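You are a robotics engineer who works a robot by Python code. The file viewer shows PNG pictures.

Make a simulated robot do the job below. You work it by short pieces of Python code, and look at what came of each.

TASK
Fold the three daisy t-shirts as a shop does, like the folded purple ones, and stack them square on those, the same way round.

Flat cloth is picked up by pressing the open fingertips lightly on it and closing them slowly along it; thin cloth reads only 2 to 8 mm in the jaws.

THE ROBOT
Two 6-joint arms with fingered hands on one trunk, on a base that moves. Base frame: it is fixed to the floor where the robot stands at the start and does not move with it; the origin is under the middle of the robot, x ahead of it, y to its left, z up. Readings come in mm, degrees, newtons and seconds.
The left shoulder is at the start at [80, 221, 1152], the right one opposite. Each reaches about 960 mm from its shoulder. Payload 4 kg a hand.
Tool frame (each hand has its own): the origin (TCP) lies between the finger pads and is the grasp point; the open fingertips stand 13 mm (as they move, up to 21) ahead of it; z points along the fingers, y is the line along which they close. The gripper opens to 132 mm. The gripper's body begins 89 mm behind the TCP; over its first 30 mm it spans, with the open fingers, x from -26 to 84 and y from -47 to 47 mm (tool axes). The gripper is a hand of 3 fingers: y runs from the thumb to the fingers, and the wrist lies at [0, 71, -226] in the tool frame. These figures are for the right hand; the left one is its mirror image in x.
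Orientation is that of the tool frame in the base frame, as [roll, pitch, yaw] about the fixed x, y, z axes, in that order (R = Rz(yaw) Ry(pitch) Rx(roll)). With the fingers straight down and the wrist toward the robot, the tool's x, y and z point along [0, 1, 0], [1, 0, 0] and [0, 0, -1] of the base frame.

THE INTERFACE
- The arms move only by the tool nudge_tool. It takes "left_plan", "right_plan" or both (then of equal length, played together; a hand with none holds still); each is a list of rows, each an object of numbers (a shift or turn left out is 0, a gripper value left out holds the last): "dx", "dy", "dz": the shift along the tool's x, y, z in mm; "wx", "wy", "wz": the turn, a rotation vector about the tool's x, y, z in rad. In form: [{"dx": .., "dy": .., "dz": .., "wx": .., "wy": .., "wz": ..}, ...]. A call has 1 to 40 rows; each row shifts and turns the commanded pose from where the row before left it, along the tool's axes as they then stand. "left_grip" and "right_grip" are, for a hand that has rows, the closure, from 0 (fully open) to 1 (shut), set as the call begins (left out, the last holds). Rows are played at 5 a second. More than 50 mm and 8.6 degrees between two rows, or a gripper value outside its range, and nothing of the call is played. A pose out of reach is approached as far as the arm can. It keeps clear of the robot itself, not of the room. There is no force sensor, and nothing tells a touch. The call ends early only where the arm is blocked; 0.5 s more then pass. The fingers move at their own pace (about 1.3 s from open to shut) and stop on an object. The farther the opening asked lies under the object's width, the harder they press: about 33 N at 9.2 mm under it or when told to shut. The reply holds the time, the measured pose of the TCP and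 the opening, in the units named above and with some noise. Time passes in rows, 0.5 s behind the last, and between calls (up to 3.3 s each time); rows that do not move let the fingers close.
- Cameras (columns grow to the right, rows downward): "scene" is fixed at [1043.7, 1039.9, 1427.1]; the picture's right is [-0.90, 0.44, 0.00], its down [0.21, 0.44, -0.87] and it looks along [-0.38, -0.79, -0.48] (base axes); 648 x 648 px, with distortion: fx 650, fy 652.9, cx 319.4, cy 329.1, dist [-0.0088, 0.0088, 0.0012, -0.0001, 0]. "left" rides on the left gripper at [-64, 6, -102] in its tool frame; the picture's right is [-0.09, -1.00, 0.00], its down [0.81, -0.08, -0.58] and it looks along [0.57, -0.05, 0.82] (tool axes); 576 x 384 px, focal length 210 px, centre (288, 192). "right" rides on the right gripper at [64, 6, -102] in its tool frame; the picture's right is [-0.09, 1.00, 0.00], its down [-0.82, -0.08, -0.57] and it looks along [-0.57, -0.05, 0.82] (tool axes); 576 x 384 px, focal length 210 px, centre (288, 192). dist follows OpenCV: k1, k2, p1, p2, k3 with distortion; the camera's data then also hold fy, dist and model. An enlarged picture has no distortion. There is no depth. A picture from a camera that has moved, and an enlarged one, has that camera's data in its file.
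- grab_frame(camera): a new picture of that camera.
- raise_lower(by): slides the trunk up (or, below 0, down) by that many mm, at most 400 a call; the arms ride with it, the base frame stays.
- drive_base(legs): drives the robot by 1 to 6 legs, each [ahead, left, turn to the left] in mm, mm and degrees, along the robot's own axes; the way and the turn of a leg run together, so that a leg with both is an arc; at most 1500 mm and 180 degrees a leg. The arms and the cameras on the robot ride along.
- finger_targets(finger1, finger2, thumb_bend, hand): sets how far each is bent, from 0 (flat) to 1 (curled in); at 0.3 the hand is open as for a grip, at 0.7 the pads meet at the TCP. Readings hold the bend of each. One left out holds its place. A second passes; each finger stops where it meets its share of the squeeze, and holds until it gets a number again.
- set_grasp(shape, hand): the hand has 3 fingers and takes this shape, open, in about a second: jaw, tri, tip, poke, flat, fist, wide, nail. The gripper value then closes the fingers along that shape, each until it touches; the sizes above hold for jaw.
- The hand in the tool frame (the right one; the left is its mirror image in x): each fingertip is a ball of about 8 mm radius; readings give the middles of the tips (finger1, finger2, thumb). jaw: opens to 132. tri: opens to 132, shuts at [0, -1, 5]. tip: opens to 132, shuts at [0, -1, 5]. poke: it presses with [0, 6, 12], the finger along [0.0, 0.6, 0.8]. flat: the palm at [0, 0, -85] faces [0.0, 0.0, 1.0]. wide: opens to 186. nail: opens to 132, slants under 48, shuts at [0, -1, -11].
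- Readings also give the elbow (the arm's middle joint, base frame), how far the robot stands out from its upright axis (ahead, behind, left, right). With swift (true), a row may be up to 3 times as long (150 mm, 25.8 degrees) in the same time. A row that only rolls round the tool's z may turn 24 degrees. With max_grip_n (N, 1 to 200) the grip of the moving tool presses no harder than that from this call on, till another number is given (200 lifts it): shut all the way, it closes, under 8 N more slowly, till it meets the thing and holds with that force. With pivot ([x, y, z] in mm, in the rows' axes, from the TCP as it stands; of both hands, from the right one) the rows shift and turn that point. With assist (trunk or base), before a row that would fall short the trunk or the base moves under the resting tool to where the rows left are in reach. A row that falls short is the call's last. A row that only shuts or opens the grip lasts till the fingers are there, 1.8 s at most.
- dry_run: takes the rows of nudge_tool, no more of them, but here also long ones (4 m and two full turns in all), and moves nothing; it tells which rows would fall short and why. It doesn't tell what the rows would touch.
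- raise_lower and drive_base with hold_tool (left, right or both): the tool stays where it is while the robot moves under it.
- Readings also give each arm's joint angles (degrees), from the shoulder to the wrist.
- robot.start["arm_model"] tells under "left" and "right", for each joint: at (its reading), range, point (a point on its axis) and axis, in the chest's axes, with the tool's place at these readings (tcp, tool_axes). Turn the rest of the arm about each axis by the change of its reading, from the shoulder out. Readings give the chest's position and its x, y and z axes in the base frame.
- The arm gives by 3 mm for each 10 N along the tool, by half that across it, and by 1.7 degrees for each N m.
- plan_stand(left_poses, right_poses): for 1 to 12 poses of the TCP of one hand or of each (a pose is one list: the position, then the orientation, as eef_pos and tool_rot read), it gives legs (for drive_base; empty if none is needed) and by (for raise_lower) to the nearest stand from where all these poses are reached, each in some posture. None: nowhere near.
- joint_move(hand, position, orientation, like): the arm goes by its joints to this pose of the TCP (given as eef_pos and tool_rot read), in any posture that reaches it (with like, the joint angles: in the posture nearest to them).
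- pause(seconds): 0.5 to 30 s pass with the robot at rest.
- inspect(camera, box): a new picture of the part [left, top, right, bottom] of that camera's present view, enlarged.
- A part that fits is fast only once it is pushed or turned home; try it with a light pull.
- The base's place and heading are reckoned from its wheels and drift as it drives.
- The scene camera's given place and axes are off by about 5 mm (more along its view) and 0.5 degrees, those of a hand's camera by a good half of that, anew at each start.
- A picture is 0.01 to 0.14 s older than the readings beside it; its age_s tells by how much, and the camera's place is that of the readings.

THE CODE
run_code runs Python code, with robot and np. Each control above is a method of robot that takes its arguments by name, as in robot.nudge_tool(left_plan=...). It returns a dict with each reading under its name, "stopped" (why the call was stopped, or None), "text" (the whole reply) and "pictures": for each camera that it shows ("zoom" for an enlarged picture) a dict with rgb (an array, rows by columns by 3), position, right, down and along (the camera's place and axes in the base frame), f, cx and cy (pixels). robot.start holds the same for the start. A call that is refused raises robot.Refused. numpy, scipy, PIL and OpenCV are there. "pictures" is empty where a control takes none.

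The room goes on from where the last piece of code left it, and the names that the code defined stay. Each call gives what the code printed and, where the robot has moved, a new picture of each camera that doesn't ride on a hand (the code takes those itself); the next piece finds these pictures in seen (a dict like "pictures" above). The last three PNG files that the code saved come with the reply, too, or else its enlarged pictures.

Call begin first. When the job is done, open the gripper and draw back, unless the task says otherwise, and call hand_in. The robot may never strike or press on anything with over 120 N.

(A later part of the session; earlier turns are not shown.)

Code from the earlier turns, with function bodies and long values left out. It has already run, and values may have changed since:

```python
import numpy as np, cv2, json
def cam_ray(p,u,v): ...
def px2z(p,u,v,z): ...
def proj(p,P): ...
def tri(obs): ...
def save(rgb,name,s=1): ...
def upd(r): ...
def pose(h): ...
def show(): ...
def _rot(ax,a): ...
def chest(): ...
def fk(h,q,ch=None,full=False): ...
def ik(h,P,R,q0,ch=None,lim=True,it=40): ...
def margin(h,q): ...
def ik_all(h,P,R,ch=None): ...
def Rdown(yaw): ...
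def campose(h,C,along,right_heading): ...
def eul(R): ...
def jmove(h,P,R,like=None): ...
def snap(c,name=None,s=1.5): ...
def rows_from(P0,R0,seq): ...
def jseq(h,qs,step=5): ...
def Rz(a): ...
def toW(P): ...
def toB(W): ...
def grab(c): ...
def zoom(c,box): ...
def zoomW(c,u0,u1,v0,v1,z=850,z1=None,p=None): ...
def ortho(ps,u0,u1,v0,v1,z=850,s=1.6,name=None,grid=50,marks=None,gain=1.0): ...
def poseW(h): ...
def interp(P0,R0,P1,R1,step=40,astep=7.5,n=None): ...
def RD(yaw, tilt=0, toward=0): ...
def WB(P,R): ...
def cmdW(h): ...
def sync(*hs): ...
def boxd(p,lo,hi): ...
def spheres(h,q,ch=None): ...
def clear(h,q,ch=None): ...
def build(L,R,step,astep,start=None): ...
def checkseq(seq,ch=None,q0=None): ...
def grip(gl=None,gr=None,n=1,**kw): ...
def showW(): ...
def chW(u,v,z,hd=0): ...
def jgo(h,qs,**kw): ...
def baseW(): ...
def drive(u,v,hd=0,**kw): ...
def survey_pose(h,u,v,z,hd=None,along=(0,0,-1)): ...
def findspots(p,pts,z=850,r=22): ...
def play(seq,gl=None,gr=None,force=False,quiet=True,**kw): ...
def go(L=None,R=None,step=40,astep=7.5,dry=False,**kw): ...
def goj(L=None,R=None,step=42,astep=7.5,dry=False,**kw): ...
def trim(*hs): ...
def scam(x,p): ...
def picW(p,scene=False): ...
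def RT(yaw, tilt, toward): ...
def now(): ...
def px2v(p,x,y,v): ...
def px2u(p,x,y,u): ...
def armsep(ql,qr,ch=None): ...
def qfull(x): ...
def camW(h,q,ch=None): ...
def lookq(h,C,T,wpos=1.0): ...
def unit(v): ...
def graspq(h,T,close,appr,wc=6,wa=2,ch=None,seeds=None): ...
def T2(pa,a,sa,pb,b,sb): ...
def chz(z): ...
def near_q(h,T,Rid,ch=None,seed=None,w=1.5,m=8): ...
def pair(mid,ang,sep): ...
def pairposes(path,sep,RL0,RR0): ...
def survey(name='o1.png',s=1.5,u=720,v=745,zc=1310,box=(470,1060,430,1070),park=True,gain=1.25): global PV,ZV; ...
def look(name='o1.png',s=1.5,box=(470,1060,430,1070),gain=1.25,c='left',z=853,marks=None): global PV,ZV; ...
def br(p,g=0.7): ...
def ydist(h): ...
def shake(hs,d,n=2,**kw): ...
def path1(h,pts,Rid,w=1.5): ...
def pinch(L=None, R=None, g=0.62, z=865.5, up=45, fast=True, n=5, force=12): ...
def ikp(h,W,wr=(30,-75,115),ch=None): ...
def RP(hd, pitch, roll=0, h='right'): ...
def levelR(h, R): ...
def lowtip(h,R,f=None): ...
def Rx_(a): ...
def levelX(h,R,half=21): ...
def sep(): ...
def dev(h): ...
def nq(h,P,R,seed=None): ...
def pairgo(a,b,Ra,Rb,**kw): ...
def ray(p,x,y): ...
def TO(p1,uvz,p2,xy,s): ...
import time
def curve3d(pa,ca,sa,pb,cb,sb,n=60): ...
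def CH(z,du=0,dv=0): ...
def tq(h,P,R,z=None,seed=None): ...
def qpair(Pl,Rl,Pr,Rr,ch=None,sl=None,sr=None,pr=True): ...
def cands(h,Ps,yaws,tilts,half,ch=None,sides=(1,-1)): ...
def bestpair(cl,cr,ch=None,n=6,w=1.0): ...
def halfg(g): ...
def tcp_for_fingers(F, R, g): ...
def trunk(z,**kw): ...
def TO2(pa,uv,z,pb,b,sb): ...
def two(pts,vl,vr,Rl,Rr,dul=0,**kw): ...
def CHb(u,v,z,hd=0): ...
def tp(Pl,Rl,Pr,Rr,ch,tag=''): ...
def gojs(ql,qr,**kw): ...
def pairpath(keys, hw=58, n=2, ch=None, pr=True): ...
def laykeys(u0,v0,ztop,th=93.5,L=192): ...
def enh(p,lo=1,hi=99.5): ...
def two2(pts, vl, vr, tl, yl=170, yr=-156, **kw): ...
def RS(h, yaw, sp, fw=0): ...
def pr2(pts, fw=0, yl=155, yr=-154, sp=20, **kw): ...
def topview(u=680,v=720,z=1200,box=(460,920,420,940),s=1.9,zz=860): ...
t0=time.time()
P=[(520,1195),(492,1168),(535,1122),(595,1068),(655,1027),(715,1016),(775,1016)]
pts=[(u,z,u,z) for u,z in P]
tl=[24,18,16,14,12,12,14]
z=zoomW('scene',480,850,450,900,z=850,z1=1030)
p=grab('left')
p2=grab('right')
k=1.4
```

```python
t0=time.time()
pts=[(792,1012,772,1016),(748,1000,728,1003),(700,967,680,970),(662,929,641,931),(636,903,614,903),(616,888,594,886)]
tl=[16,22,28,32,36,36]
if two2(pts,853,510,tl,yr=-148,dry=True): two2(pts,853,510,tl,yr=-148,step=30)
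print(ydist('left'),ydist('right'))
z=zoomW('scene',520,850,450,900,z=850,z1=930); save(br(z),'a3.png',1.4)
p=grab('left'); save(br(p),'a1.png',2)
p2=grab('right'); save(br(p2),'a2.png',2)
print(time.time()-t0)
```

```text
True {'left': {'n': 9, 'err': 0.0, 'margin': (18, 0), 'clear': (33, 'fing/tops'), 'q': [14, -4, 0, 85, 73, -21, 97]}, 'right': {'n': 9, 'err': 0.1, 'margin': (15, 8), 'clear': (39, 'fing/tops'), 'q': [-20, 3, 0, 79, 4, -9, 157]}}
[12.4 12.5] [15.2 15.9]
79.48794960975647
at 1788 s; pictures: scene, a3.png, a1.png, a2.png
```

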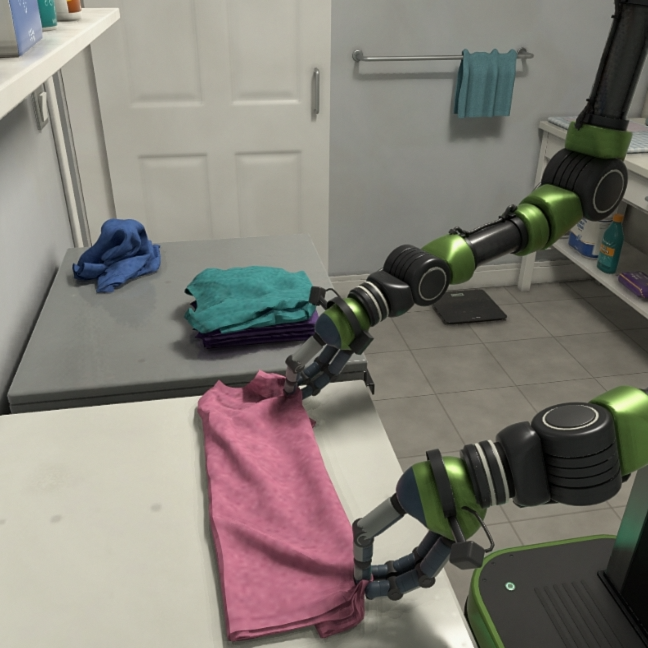

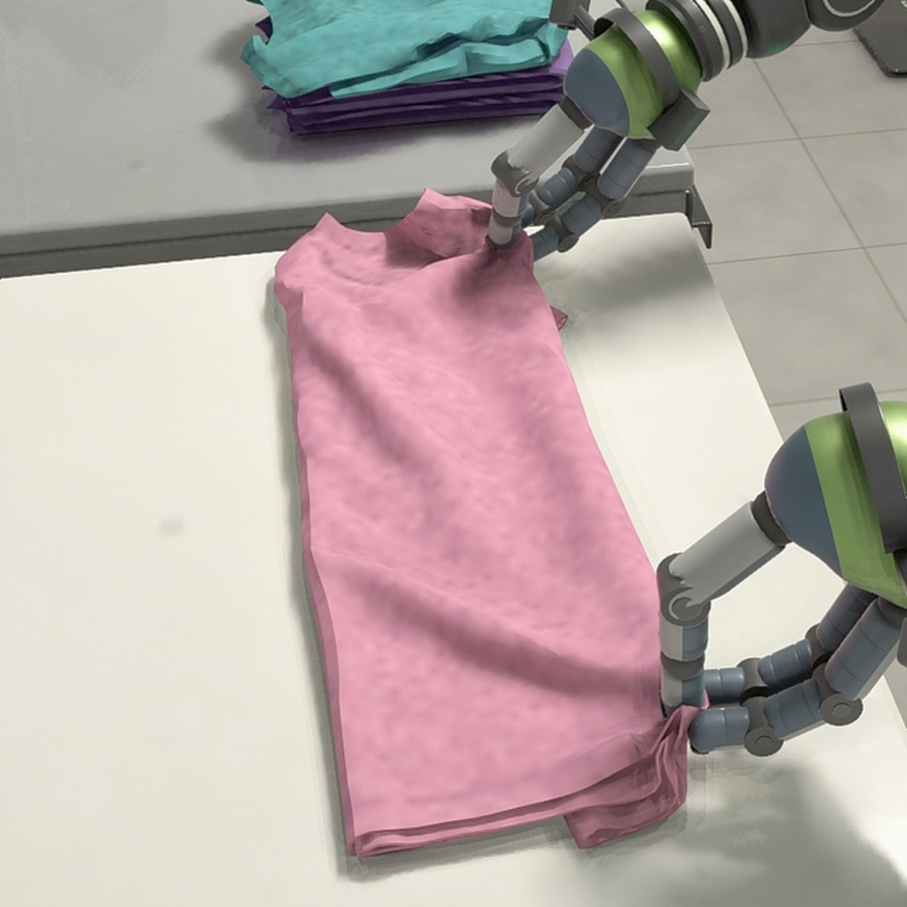

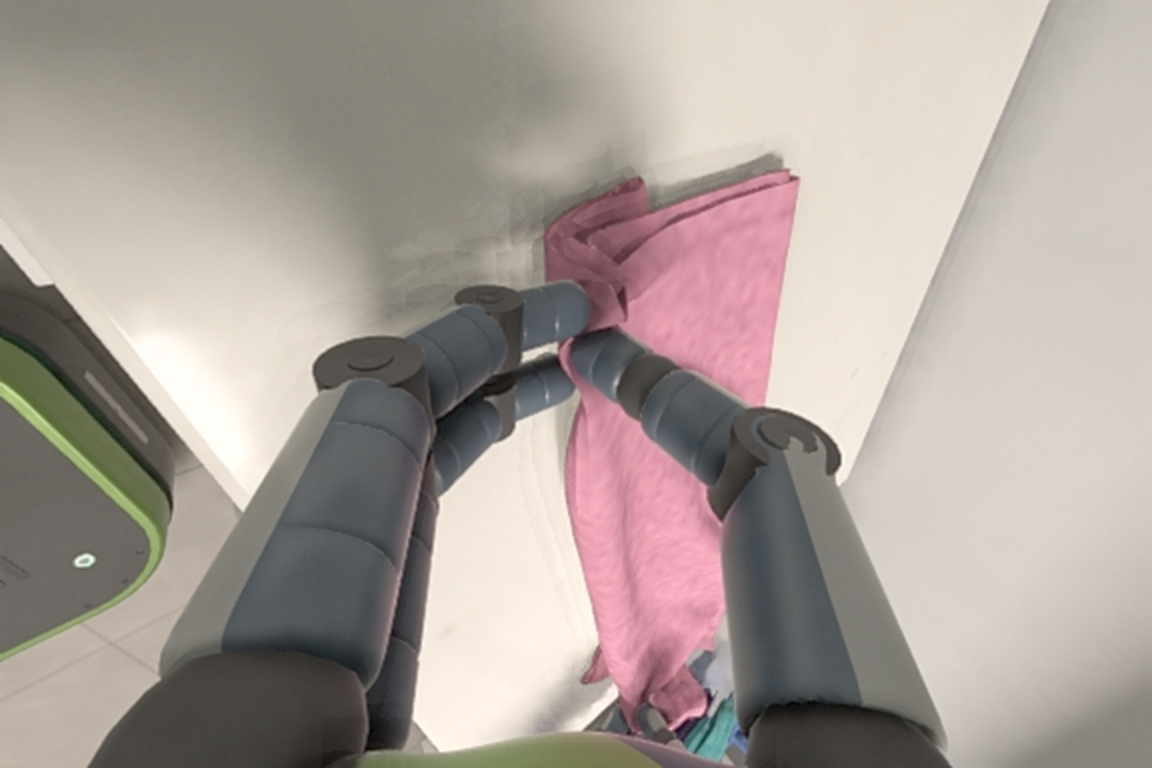

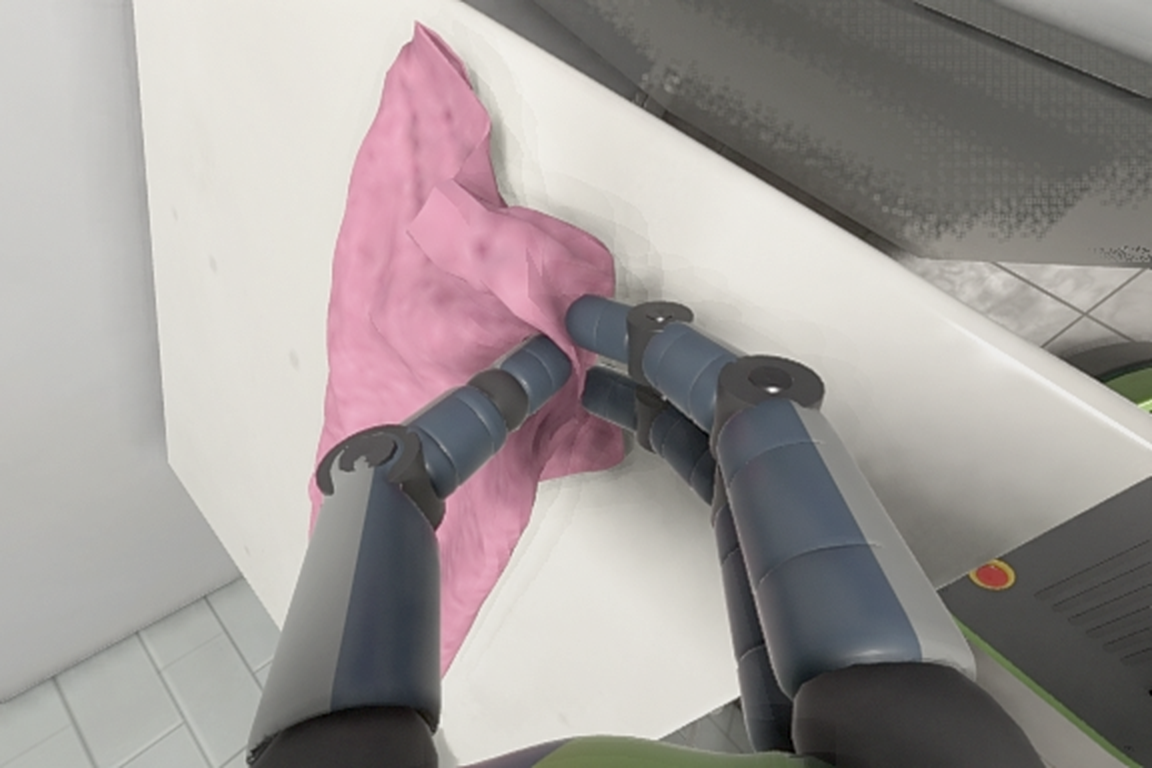

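```python
t0=time.time()
two2([(611,886,590,884)],853,510,[34],yr=-148)
grip(gl=0.74,gr=0.74,n=3)
two2([(592,918,571,916),(580,1000,570,1000)],853,505,[30,18],yr=-146)
topview(box=(520,860,420,940),s=2.0,zz=868)
z=zoomW('scene',540,800,450,900,z=850,z1=900); save(br(z),'a3.png',1.4)
p2=grab('right'); save(br(p2),'a2.png',2)
print(time.time()-t0)
```

```text
sep (233, 'hand/hand')
56.04049253463745
at 1795 s; pictures: scene, o1.png, a3.png, a2.png
```

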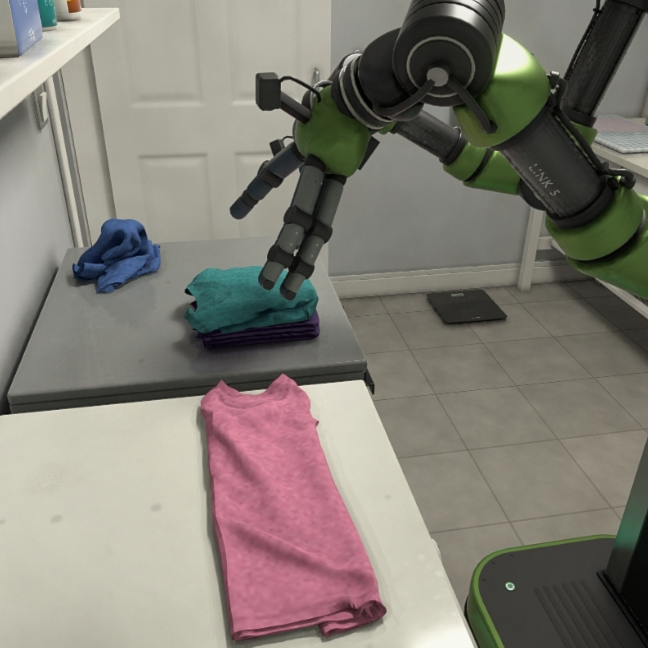

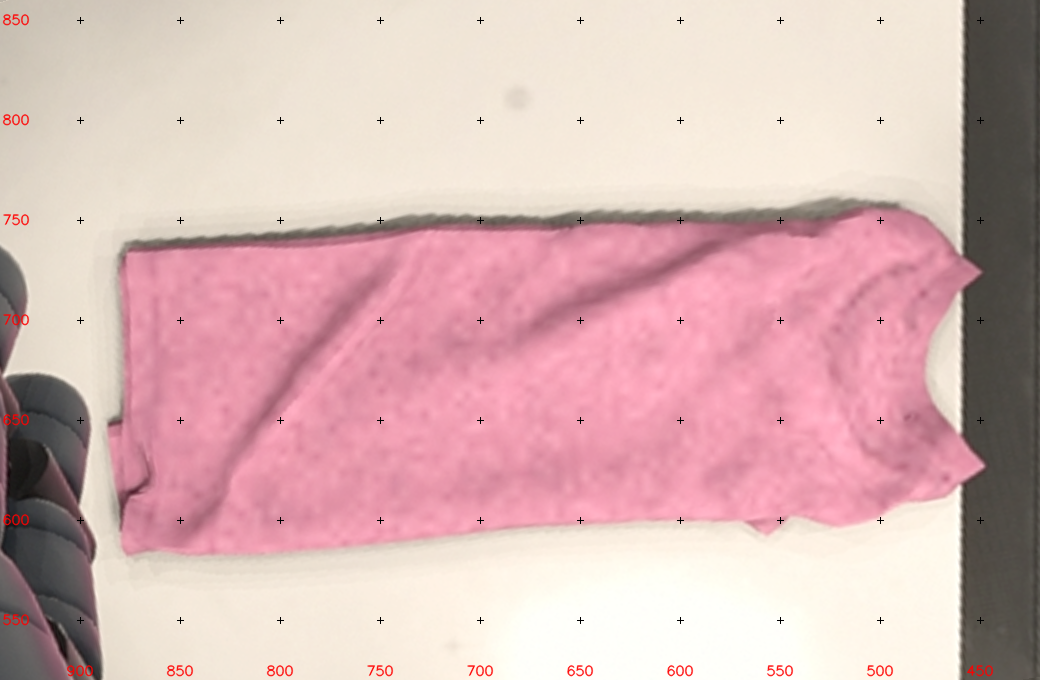

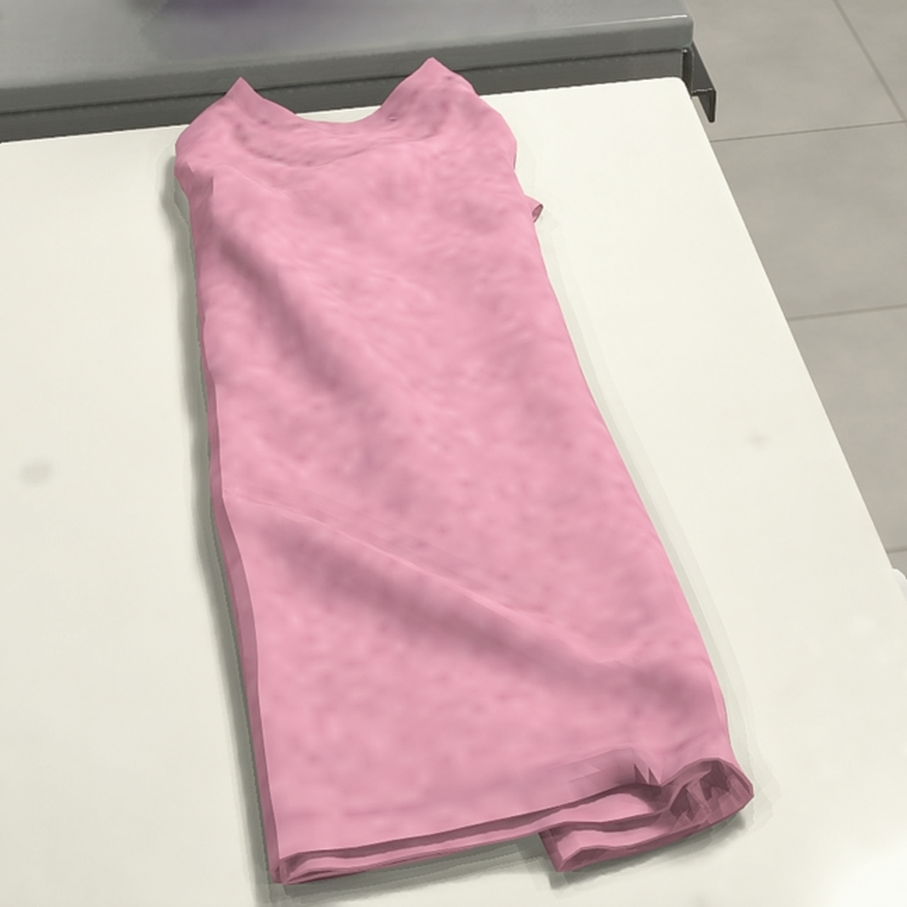

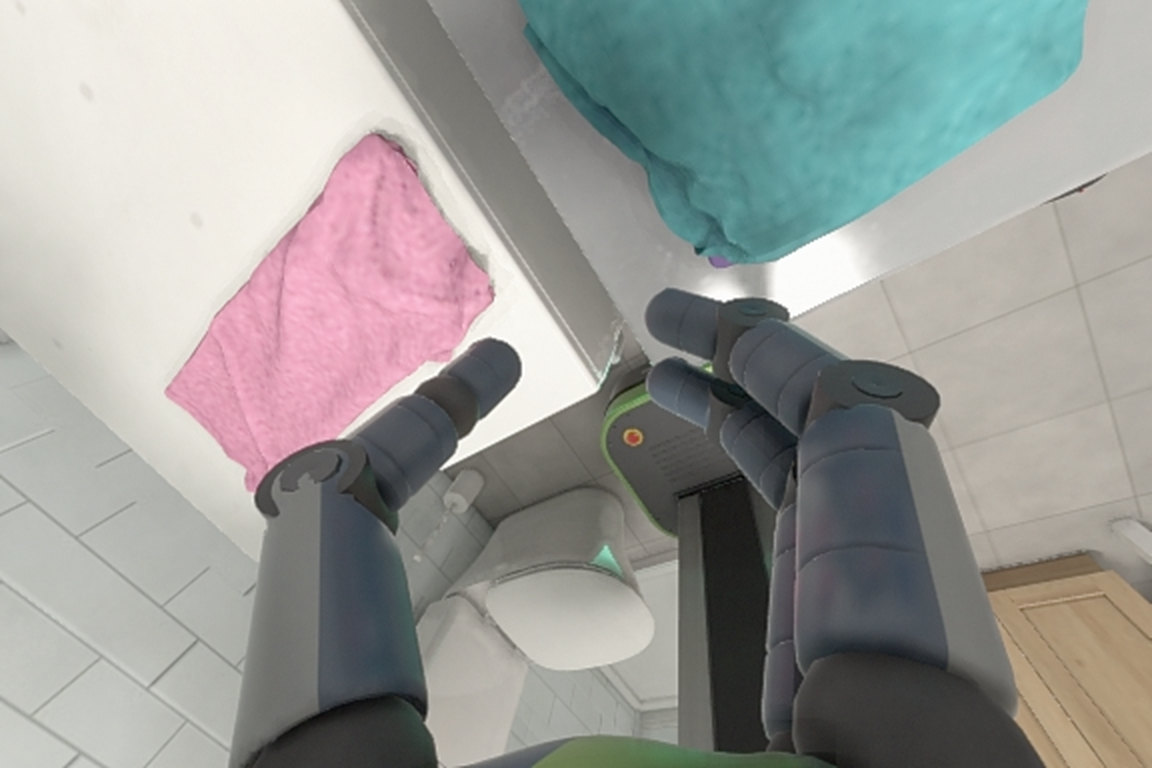

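```python
t0=time.time()
ql=near_q('left',[560,850,1120],RD(150,15,0)); qr=near_q('right',[725,165,1010],RD(-95,12,-15))
print(ql[3],qr[3],np.round(qr[0]))
gojs(ql[0],qr[0],gl=0.0,gr=0.74)
p2=grab('right'); save(br(p2),'a2.png',2)
o=ortho([p2],640,800,100,300,z=910,s=4,name='a1.png')
z=zoomW('scene',640,800,110,320,z=880,z1=930); save(br(z),'a3.png',1.4)
print(time.time()-t0)
```

```text
0.34702482891779257 0.49848298468713026 [ 21.  48.   0.  43.  39. -91.  71.]
sep (272, 'thumb/hand')
9.549678564071655
at 1797 s; pictures: scene, a2.png, a1.png, a3.png
```

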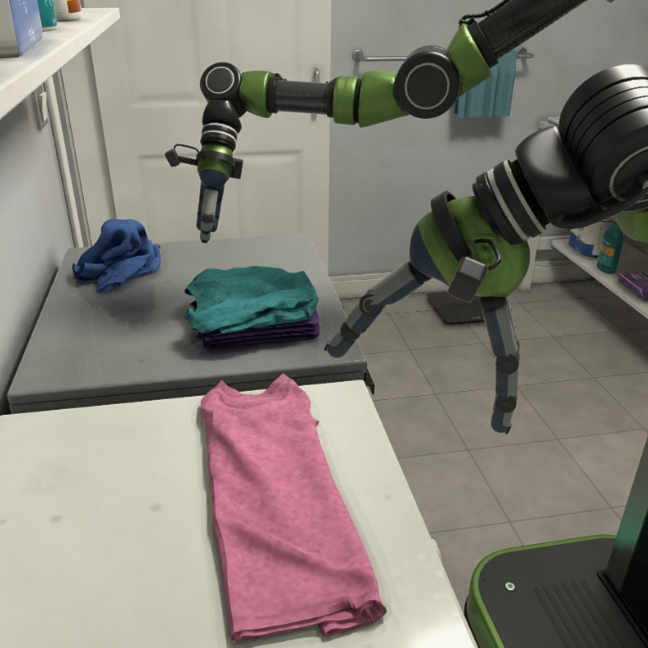

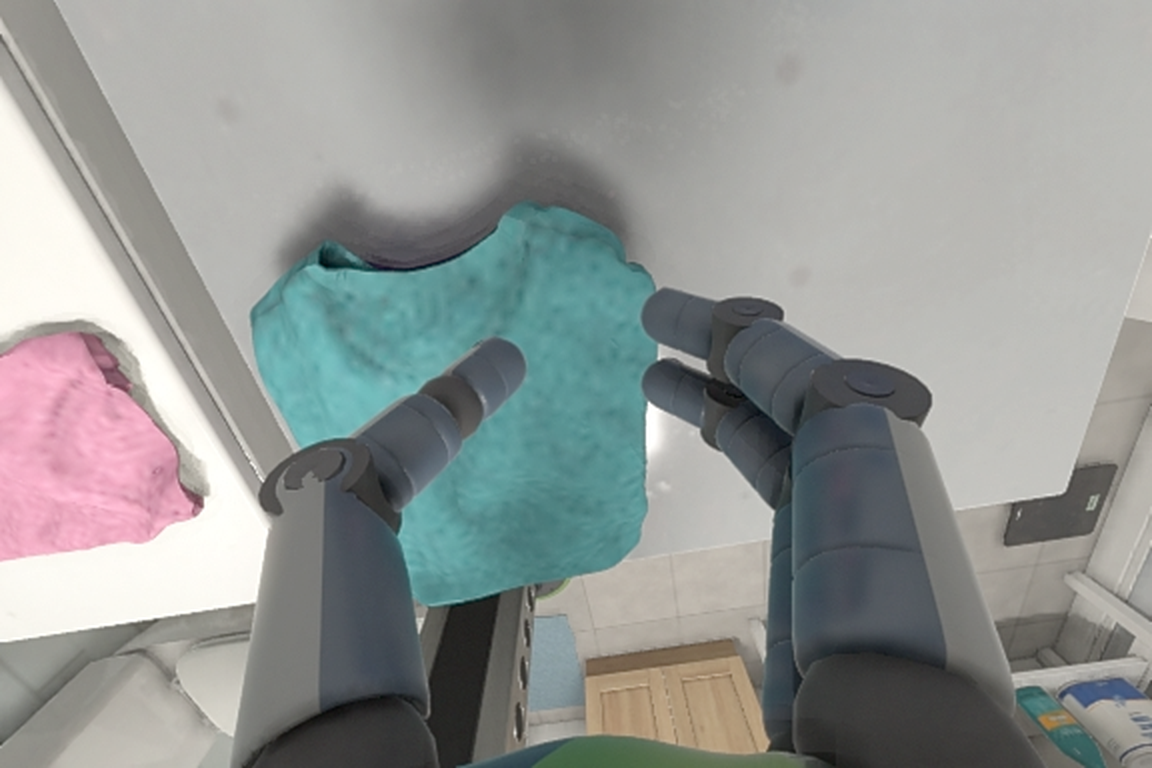

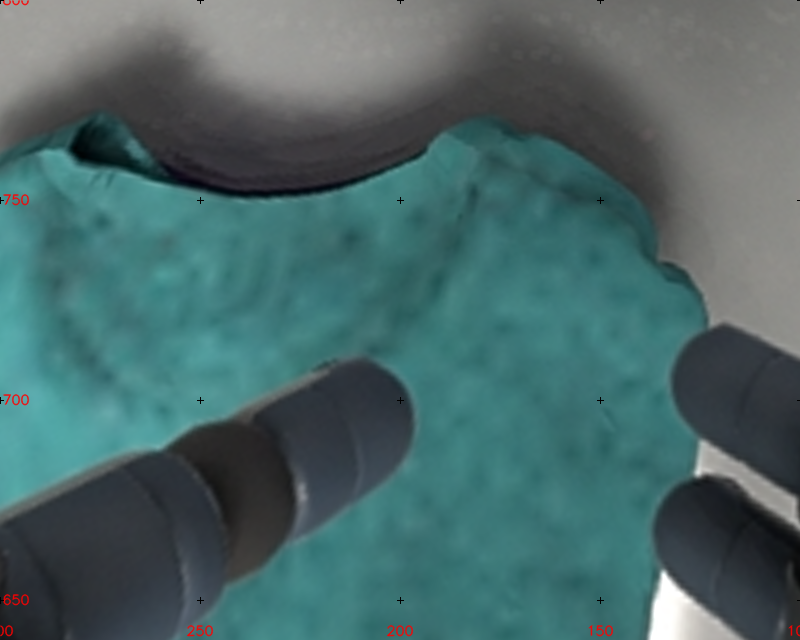

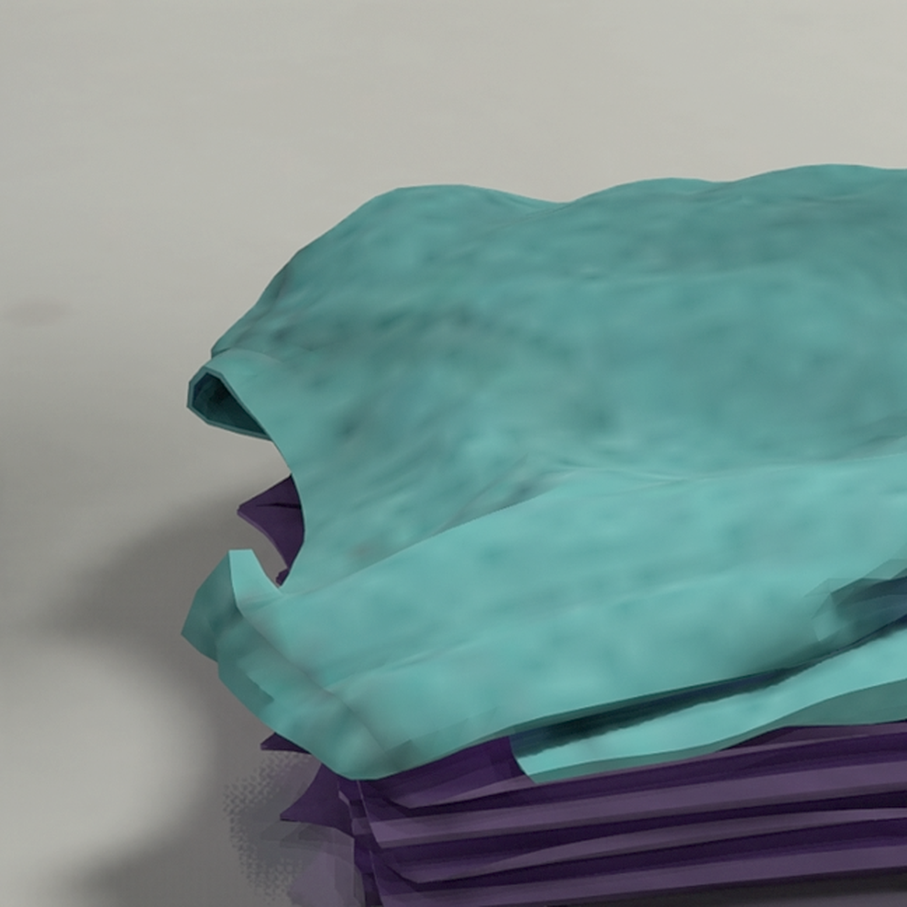

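```python
print(tri([(p2,512/2,208/2),(z,205/1.4,362/1.4)]))
print(tri([(p2,620/2,240/2),(z,300/1.4,250/1.4)]))
for zz in (915,925,935): print(np.round(px2z(z,400/1.4,190/1.4,zz)))
```

```text
(array([767.9, 184.7, 908.7]), [1.4, 1.4])
(array([746.3, 137.3, 910.6]), [0.5, 0.5])
[725. 120. 915.]
[725. 143. 925.]
[725. 166. 935.]
at 1797 s; pictures: none, as the robot has not moved
```

```python
t0=time.time()
trunk(1450)
pinch(R=(733,163,RD(-95,10,-10),914),g=0.72,up=35,force=20)
go(R=[([705,168,1000],RD(-95,14,-10))])
print(ydist('right'))
z=zoomW('scene',520,800,110,330,z=850,z1=1000); save(br(z),'a3.png',1.4)
print(time.time()-t0)
```

```text
check False {'right': {'n': 2, 'err': 23.1, 'margin': (3, 0), 'clear': (103, 'fing/tops'), 'q': [21, 58, 0, 15, 40, -79, 60]}}
Traceback (most recent call last):
  File "code388", line 3, in <module>
    pinch(R=(733,163,RD(-95,10,-10),914),g=0.72,up=35,force=20)
    ~~~~~^^^^^^^^^^^^^^^^^^^^^^^^^^^^^^^^^^^^^^^^^^^^^^^^^^^^^^
  File "code69", line 9, in pinch
    go(**{k:([w[0],w[1],zz(w)],w[2]) for k,w in a.items()},step=18)
    ~~^^^^^^^^^^^^^^^^^^^^^^^^^^^^^^^^^^^^^^^^^^^^^^^^^^^^^^^^^^^^^
  File "code19", line 27, in go
    return play(seq,**kw)
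  File "code19", line 6, in play
    if not ok and not force: raise RuntimeError('not played')
                             ^^^^^^^^^^^^^^^^^^^^^^^^^^^^^^^^
RuntimeError: not played
at 1800 s; pictures: scene
```

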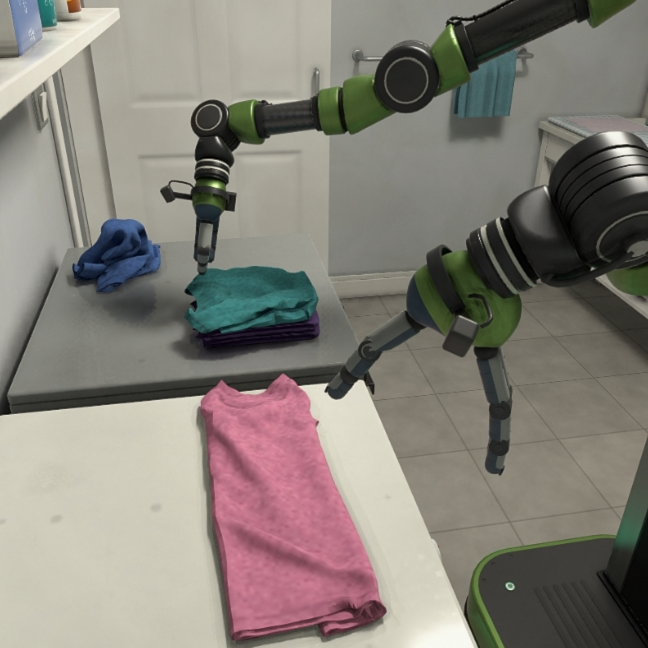

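```python
t0=time.time()
go(R=[([690,200,1000],RD(-95,12,-10))])
drive(40,500,0)
pinch(R=(733,163,RD(-95,10,-10),914),g=0.72,up=35,force=20)
go(R=[([705,168,1000],RD(-95,14,-10))])
print(ydist('right'))
z=zoomW('scene',520,800,110,330,z=850,z1=1000); save(br(z),'a3.png',1.4)
print(time.time()-t0)
```

```text
base [ 39.4 504.1  -0.1]
right [733.2 162.5 914.1] [14.6 16.7] 0.0
[14.6 16.7]
81.41266059875488
at 1809 s; pictures: scene, a3.png
```

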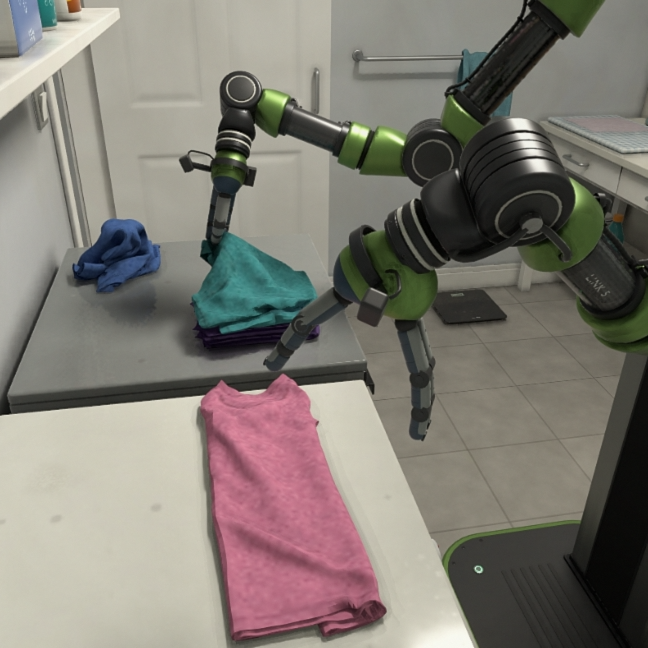

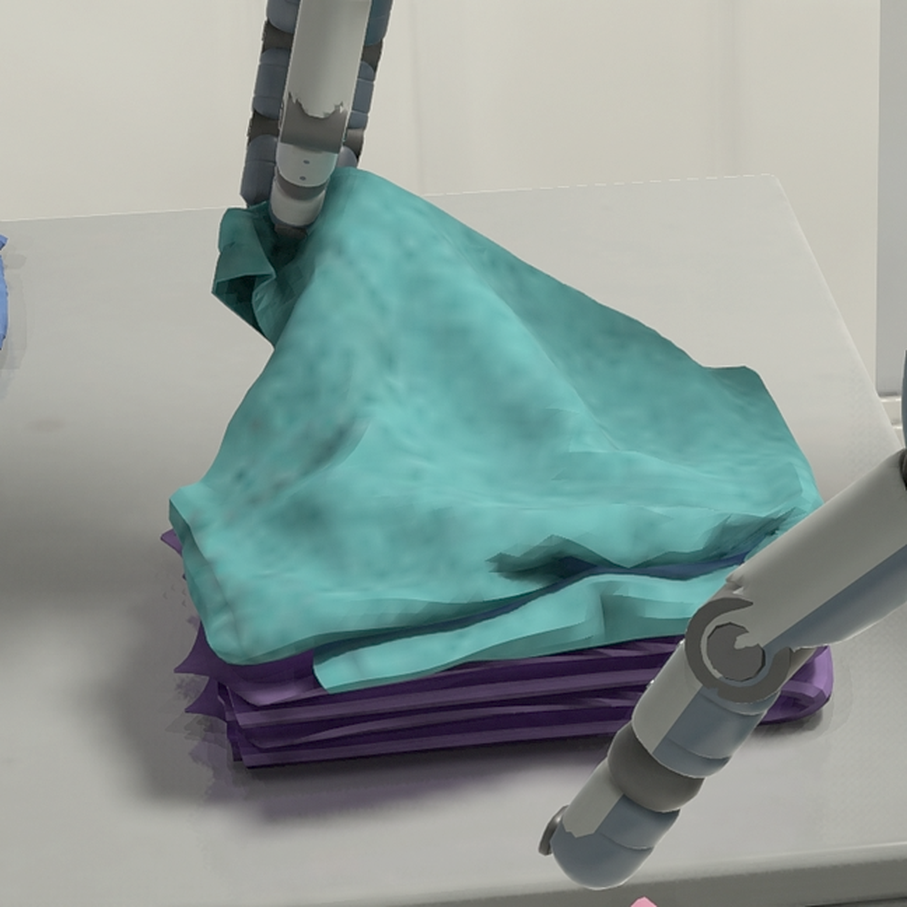

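```python
t0=time.time()
def seqR(wp,h='right',**kw):
    out=[]
    for P,Rr_ in wp:
        q,A,e,a=near_q(h,P,Rr_); out.append((P,A))
        if e>1 or a>15: print('dev',np.round(q),round(e,1),round(a,1))
    k={'R':out} if h=='right' else {'L':out}
    if go(dry=True,**k): go(**k,**kw); return True
    return False
seqR([([620,200,1090],RD(-100,25,0))])
trunk(1580)
seqR([([640,225,1320],RD(-110,42,0)),([670,230,1400],RD(-115,50,0))])
print(ydist('right'))
z=zoomW('scene',520,800,110,330,z=850,z1=1100); save(br(z),'a3.png',1.4)
print(time.time()-t0)
```

```text
True {'right': {'n': 4, 'err': 0.0, 'margin': (9, 2), 'clear': (163, 'wrist/shelf'), 'q': [21, 15, 0, 115, 50, -106, 96]}}
True {'right': {'n': 6, 'err': 0.0, 'margin': (13, 0), 'clear': (146, 'tip/shelf'), 'q': [18, 22, 0, 129, 52, -89, 110]}}
[14.6 16.7]
107.29451131820679
at 1817 s; pictures: scene, a3.png
```

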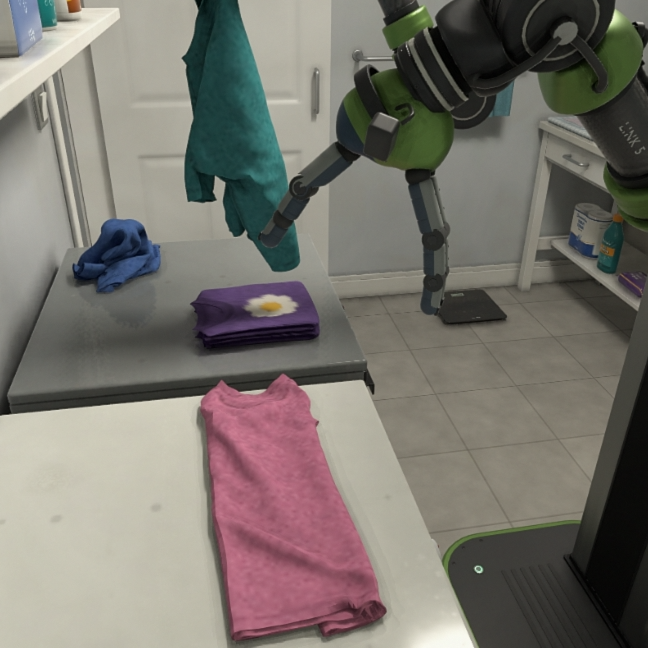

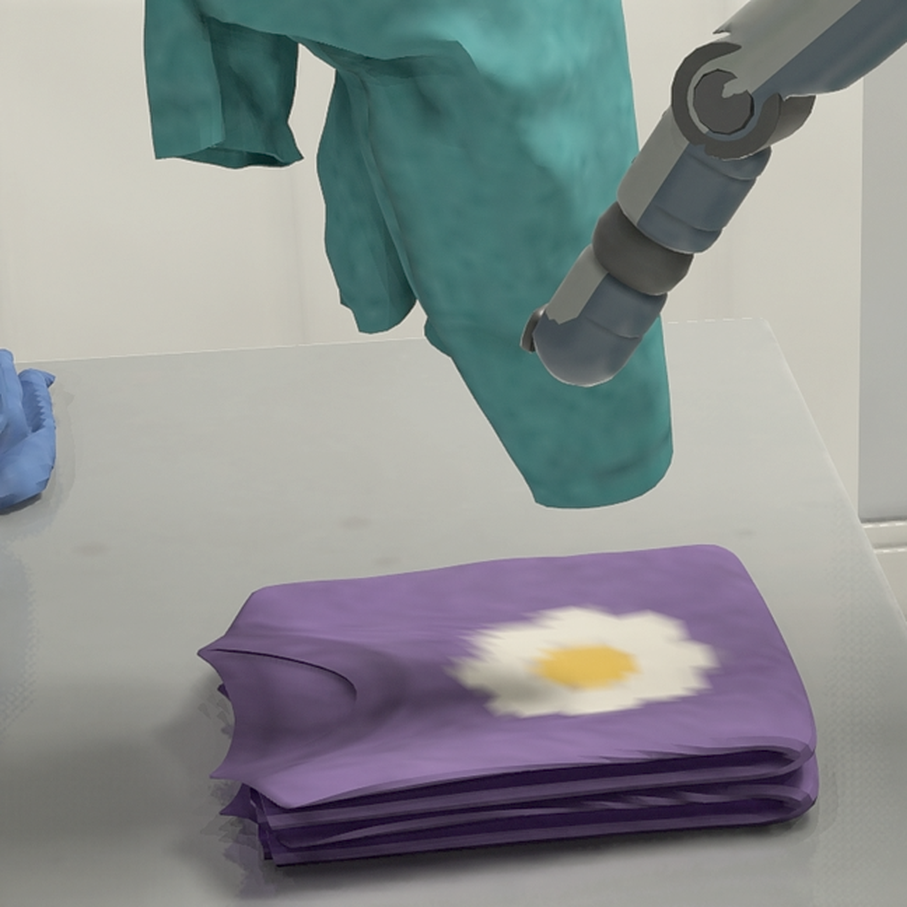

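```python
t0=time.time()
seqR([([660,20,1390],RD(-120,48,-15)),([655,0,1290],RD(-120,40,-15))])
seqR([([640,-40,1190],RD(-120,30,-15))])
trunk(1450)
seqR([([610,-100,980],RD(-125,20,-20)),([590,-130,925],RD(-125,18,-20))])
grip(gr=0.6,n=3)
seqR([([590,-120,1000],RD(-125,18,-20)),([640,200,1120],RD(-100,30,0))],gr=0.0)
look('o1.png',1.7,(460,900,-220,400),z=891,c='right')
print(time.time()-t0)
```

```text
True {'right': {'n': 9, 'err': 0.0, 'margin': (19, 5), 'clear': (147, 'tip/shelf'), 'q': [40, 25, 0, 106, 55, -95, 90]}}
True {'right': {'n': 3, 'err': 0.0, 'margin': (19, 0), 'clear': (167, 'cam/shelf'), 'q': [43, 25, 0, 92, 53, -96, 83]}}
True {'right': {'n': 5, 'err': 0.0, 'margin': (19, 0), 'clear': (104, 'fing/tops'), 'q': [50, 32, 0, 61, 47, -90, 70]}}
True {'right': {'n': 11, 'err': 0.0, 'margin': (11, 5), 'clear': (141, 'fing/tops'), 'q': [20, 17, 0, 116, 51, -104, 95]}}
186.4546980857849
at 1833 s; pictures: scene, o1.png
```

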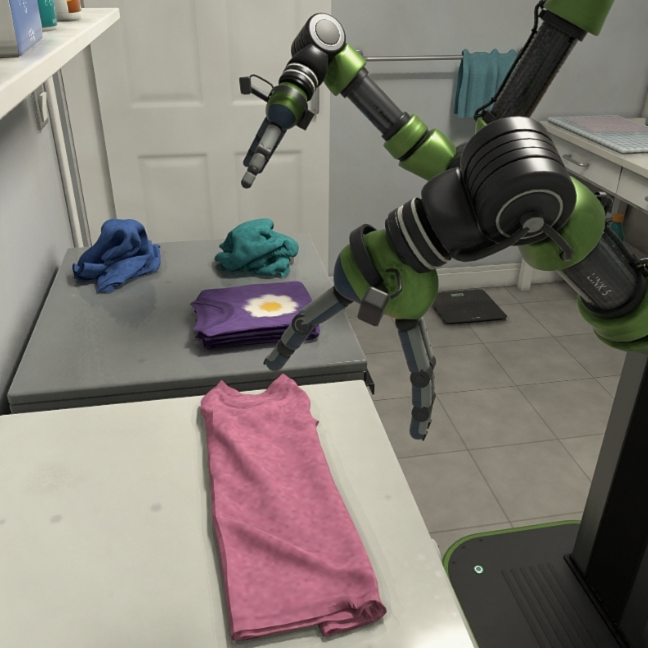

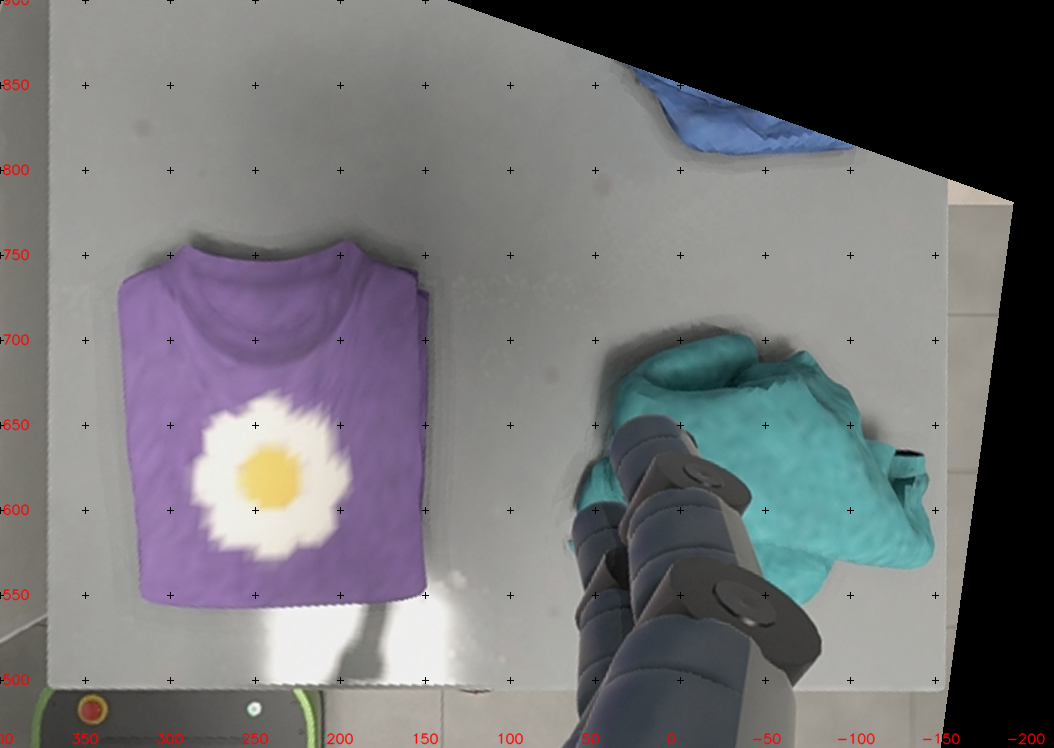

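```python
t0=time.time()
drive(40,560,0)
ql=near_q('left',[600,850,1100],RD(120,15,0))
qr=near_q('right',[670,440,935],RD(-155,35,90))
print(qr[3],clear('right',qr[0]))
gojs(ql[0],qr[0],gl=0.0,gr=0.5)
p2=grab('right'); save(br(p2),'a2.png',2)
z=zoomW('right',600,750,445,520,z=855,z1=885); save(enh(z),'a1.png',1.8)
print(time.time()-t0)
```

```text
base [ 39.8 562.8   0.2]
0.33190084284149135 (98, 'fing/tops')
sep (356, 'elbow/elbow')
10.233564615249634
at 1837 s; pictures: scene, a2.png, a1.png
```

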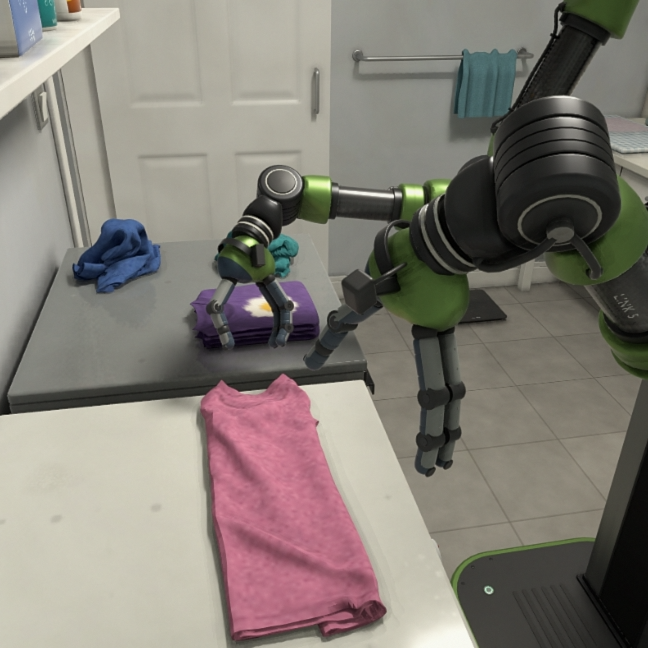

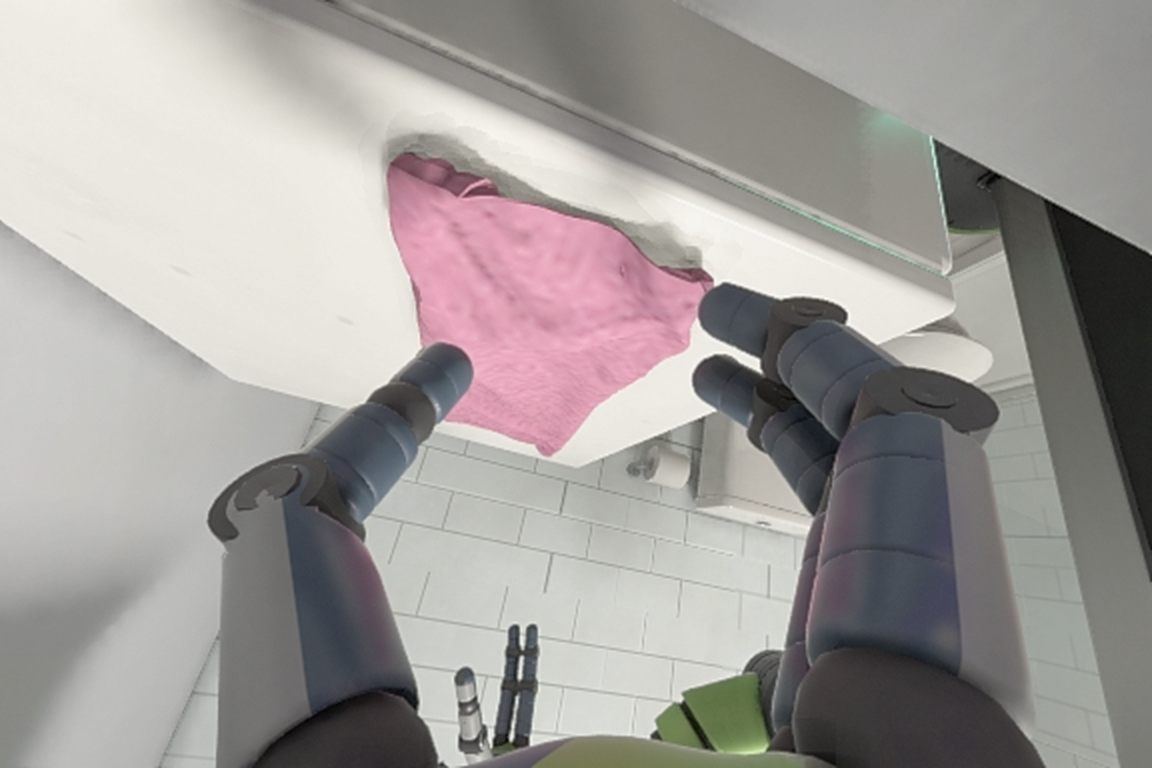

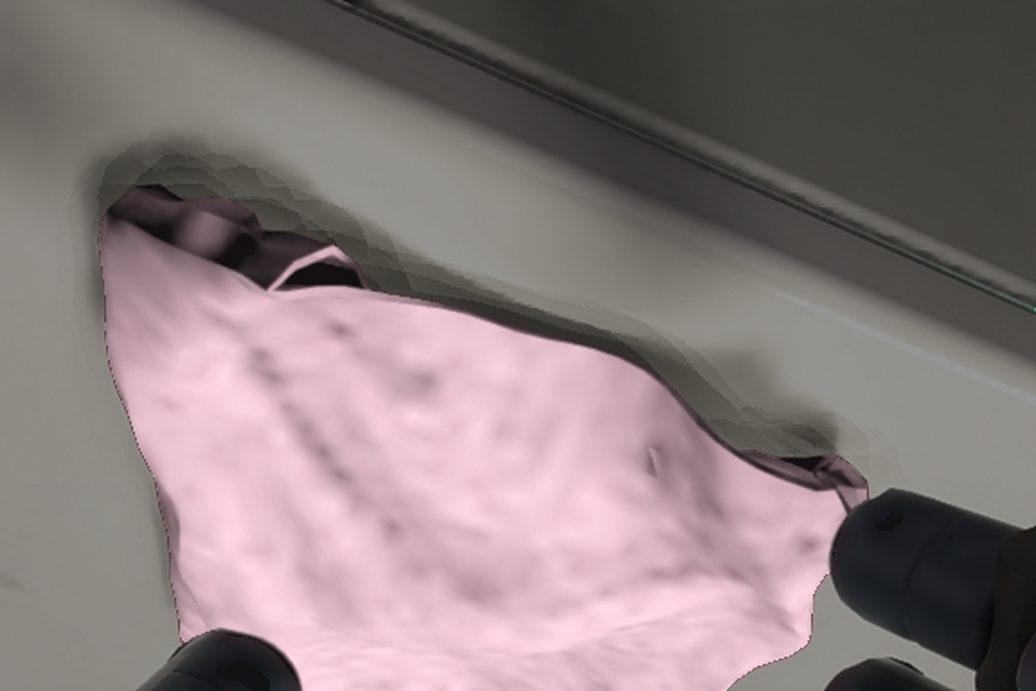

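```python
t0=time.time()
qr=near_q('right',[690,440,890],RD(-150,52,90))
print(qr[3],np.round(qr[0]),clear('right',qr[0]))
go(R=[([690,440,905],qr[1])],dry=True)
cp=np.array([690,440,905])+qr[1]@np.array([64,6,-102]); print('cam',np.round(cp))
for pt in ([84,0,-100],[64,6,-135],[0,71,-226]): print(np.round(np.array([690,440,905])+qr[1]@np.array(pt)))
```

```text
0.5422436547847069 [ 11.  26.   0.  47.  83. -64. 122.] (31, 'cam/tops')
True {'right': {'n': 3, 'err': 0.0, 'margin': (29, 0), 'clear': (46, 'cam/tops'), 'q': [11, 25, 0, 52, 81, -64, 126]}}
cam [717. 324. 923.]
[732. 317. 910.]
[717. 298. 943.]
[ 629.  241. 1018.]
at 1837 s; pictures: none, as the robot has not moved
```

```python
t0=time.time()
qr=near_q('right',[600,300,1060],RD(-120,15,20))
gojs(ql[0],qr[0],gl=0.0,gr=0.0)
drive(40,330,0)
qr=near_q('right',[620,-130,990],RD(-150,10,0))
ql2=near_q('left',[600,620,1100],RD(120,15,0))
gojs(ql2[0],qr[0],gl=0.0,gr=0.0)
p2=grab('right'); save(br(p2),'a2.png',2)
z=zoomW('right',560,720,-200,-80,z=855,z1=900); save(enh(z),'a1.png',1.8)
print(time.time()-t0)
```

```text
sep (355, 'elbow/elbow')
base [ 39.9 326.1   0. ]
sep (373, 'elbow/elbow')
15.073154211044312
at 1844 s; pictures: scene, a2.png, a1.png
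```

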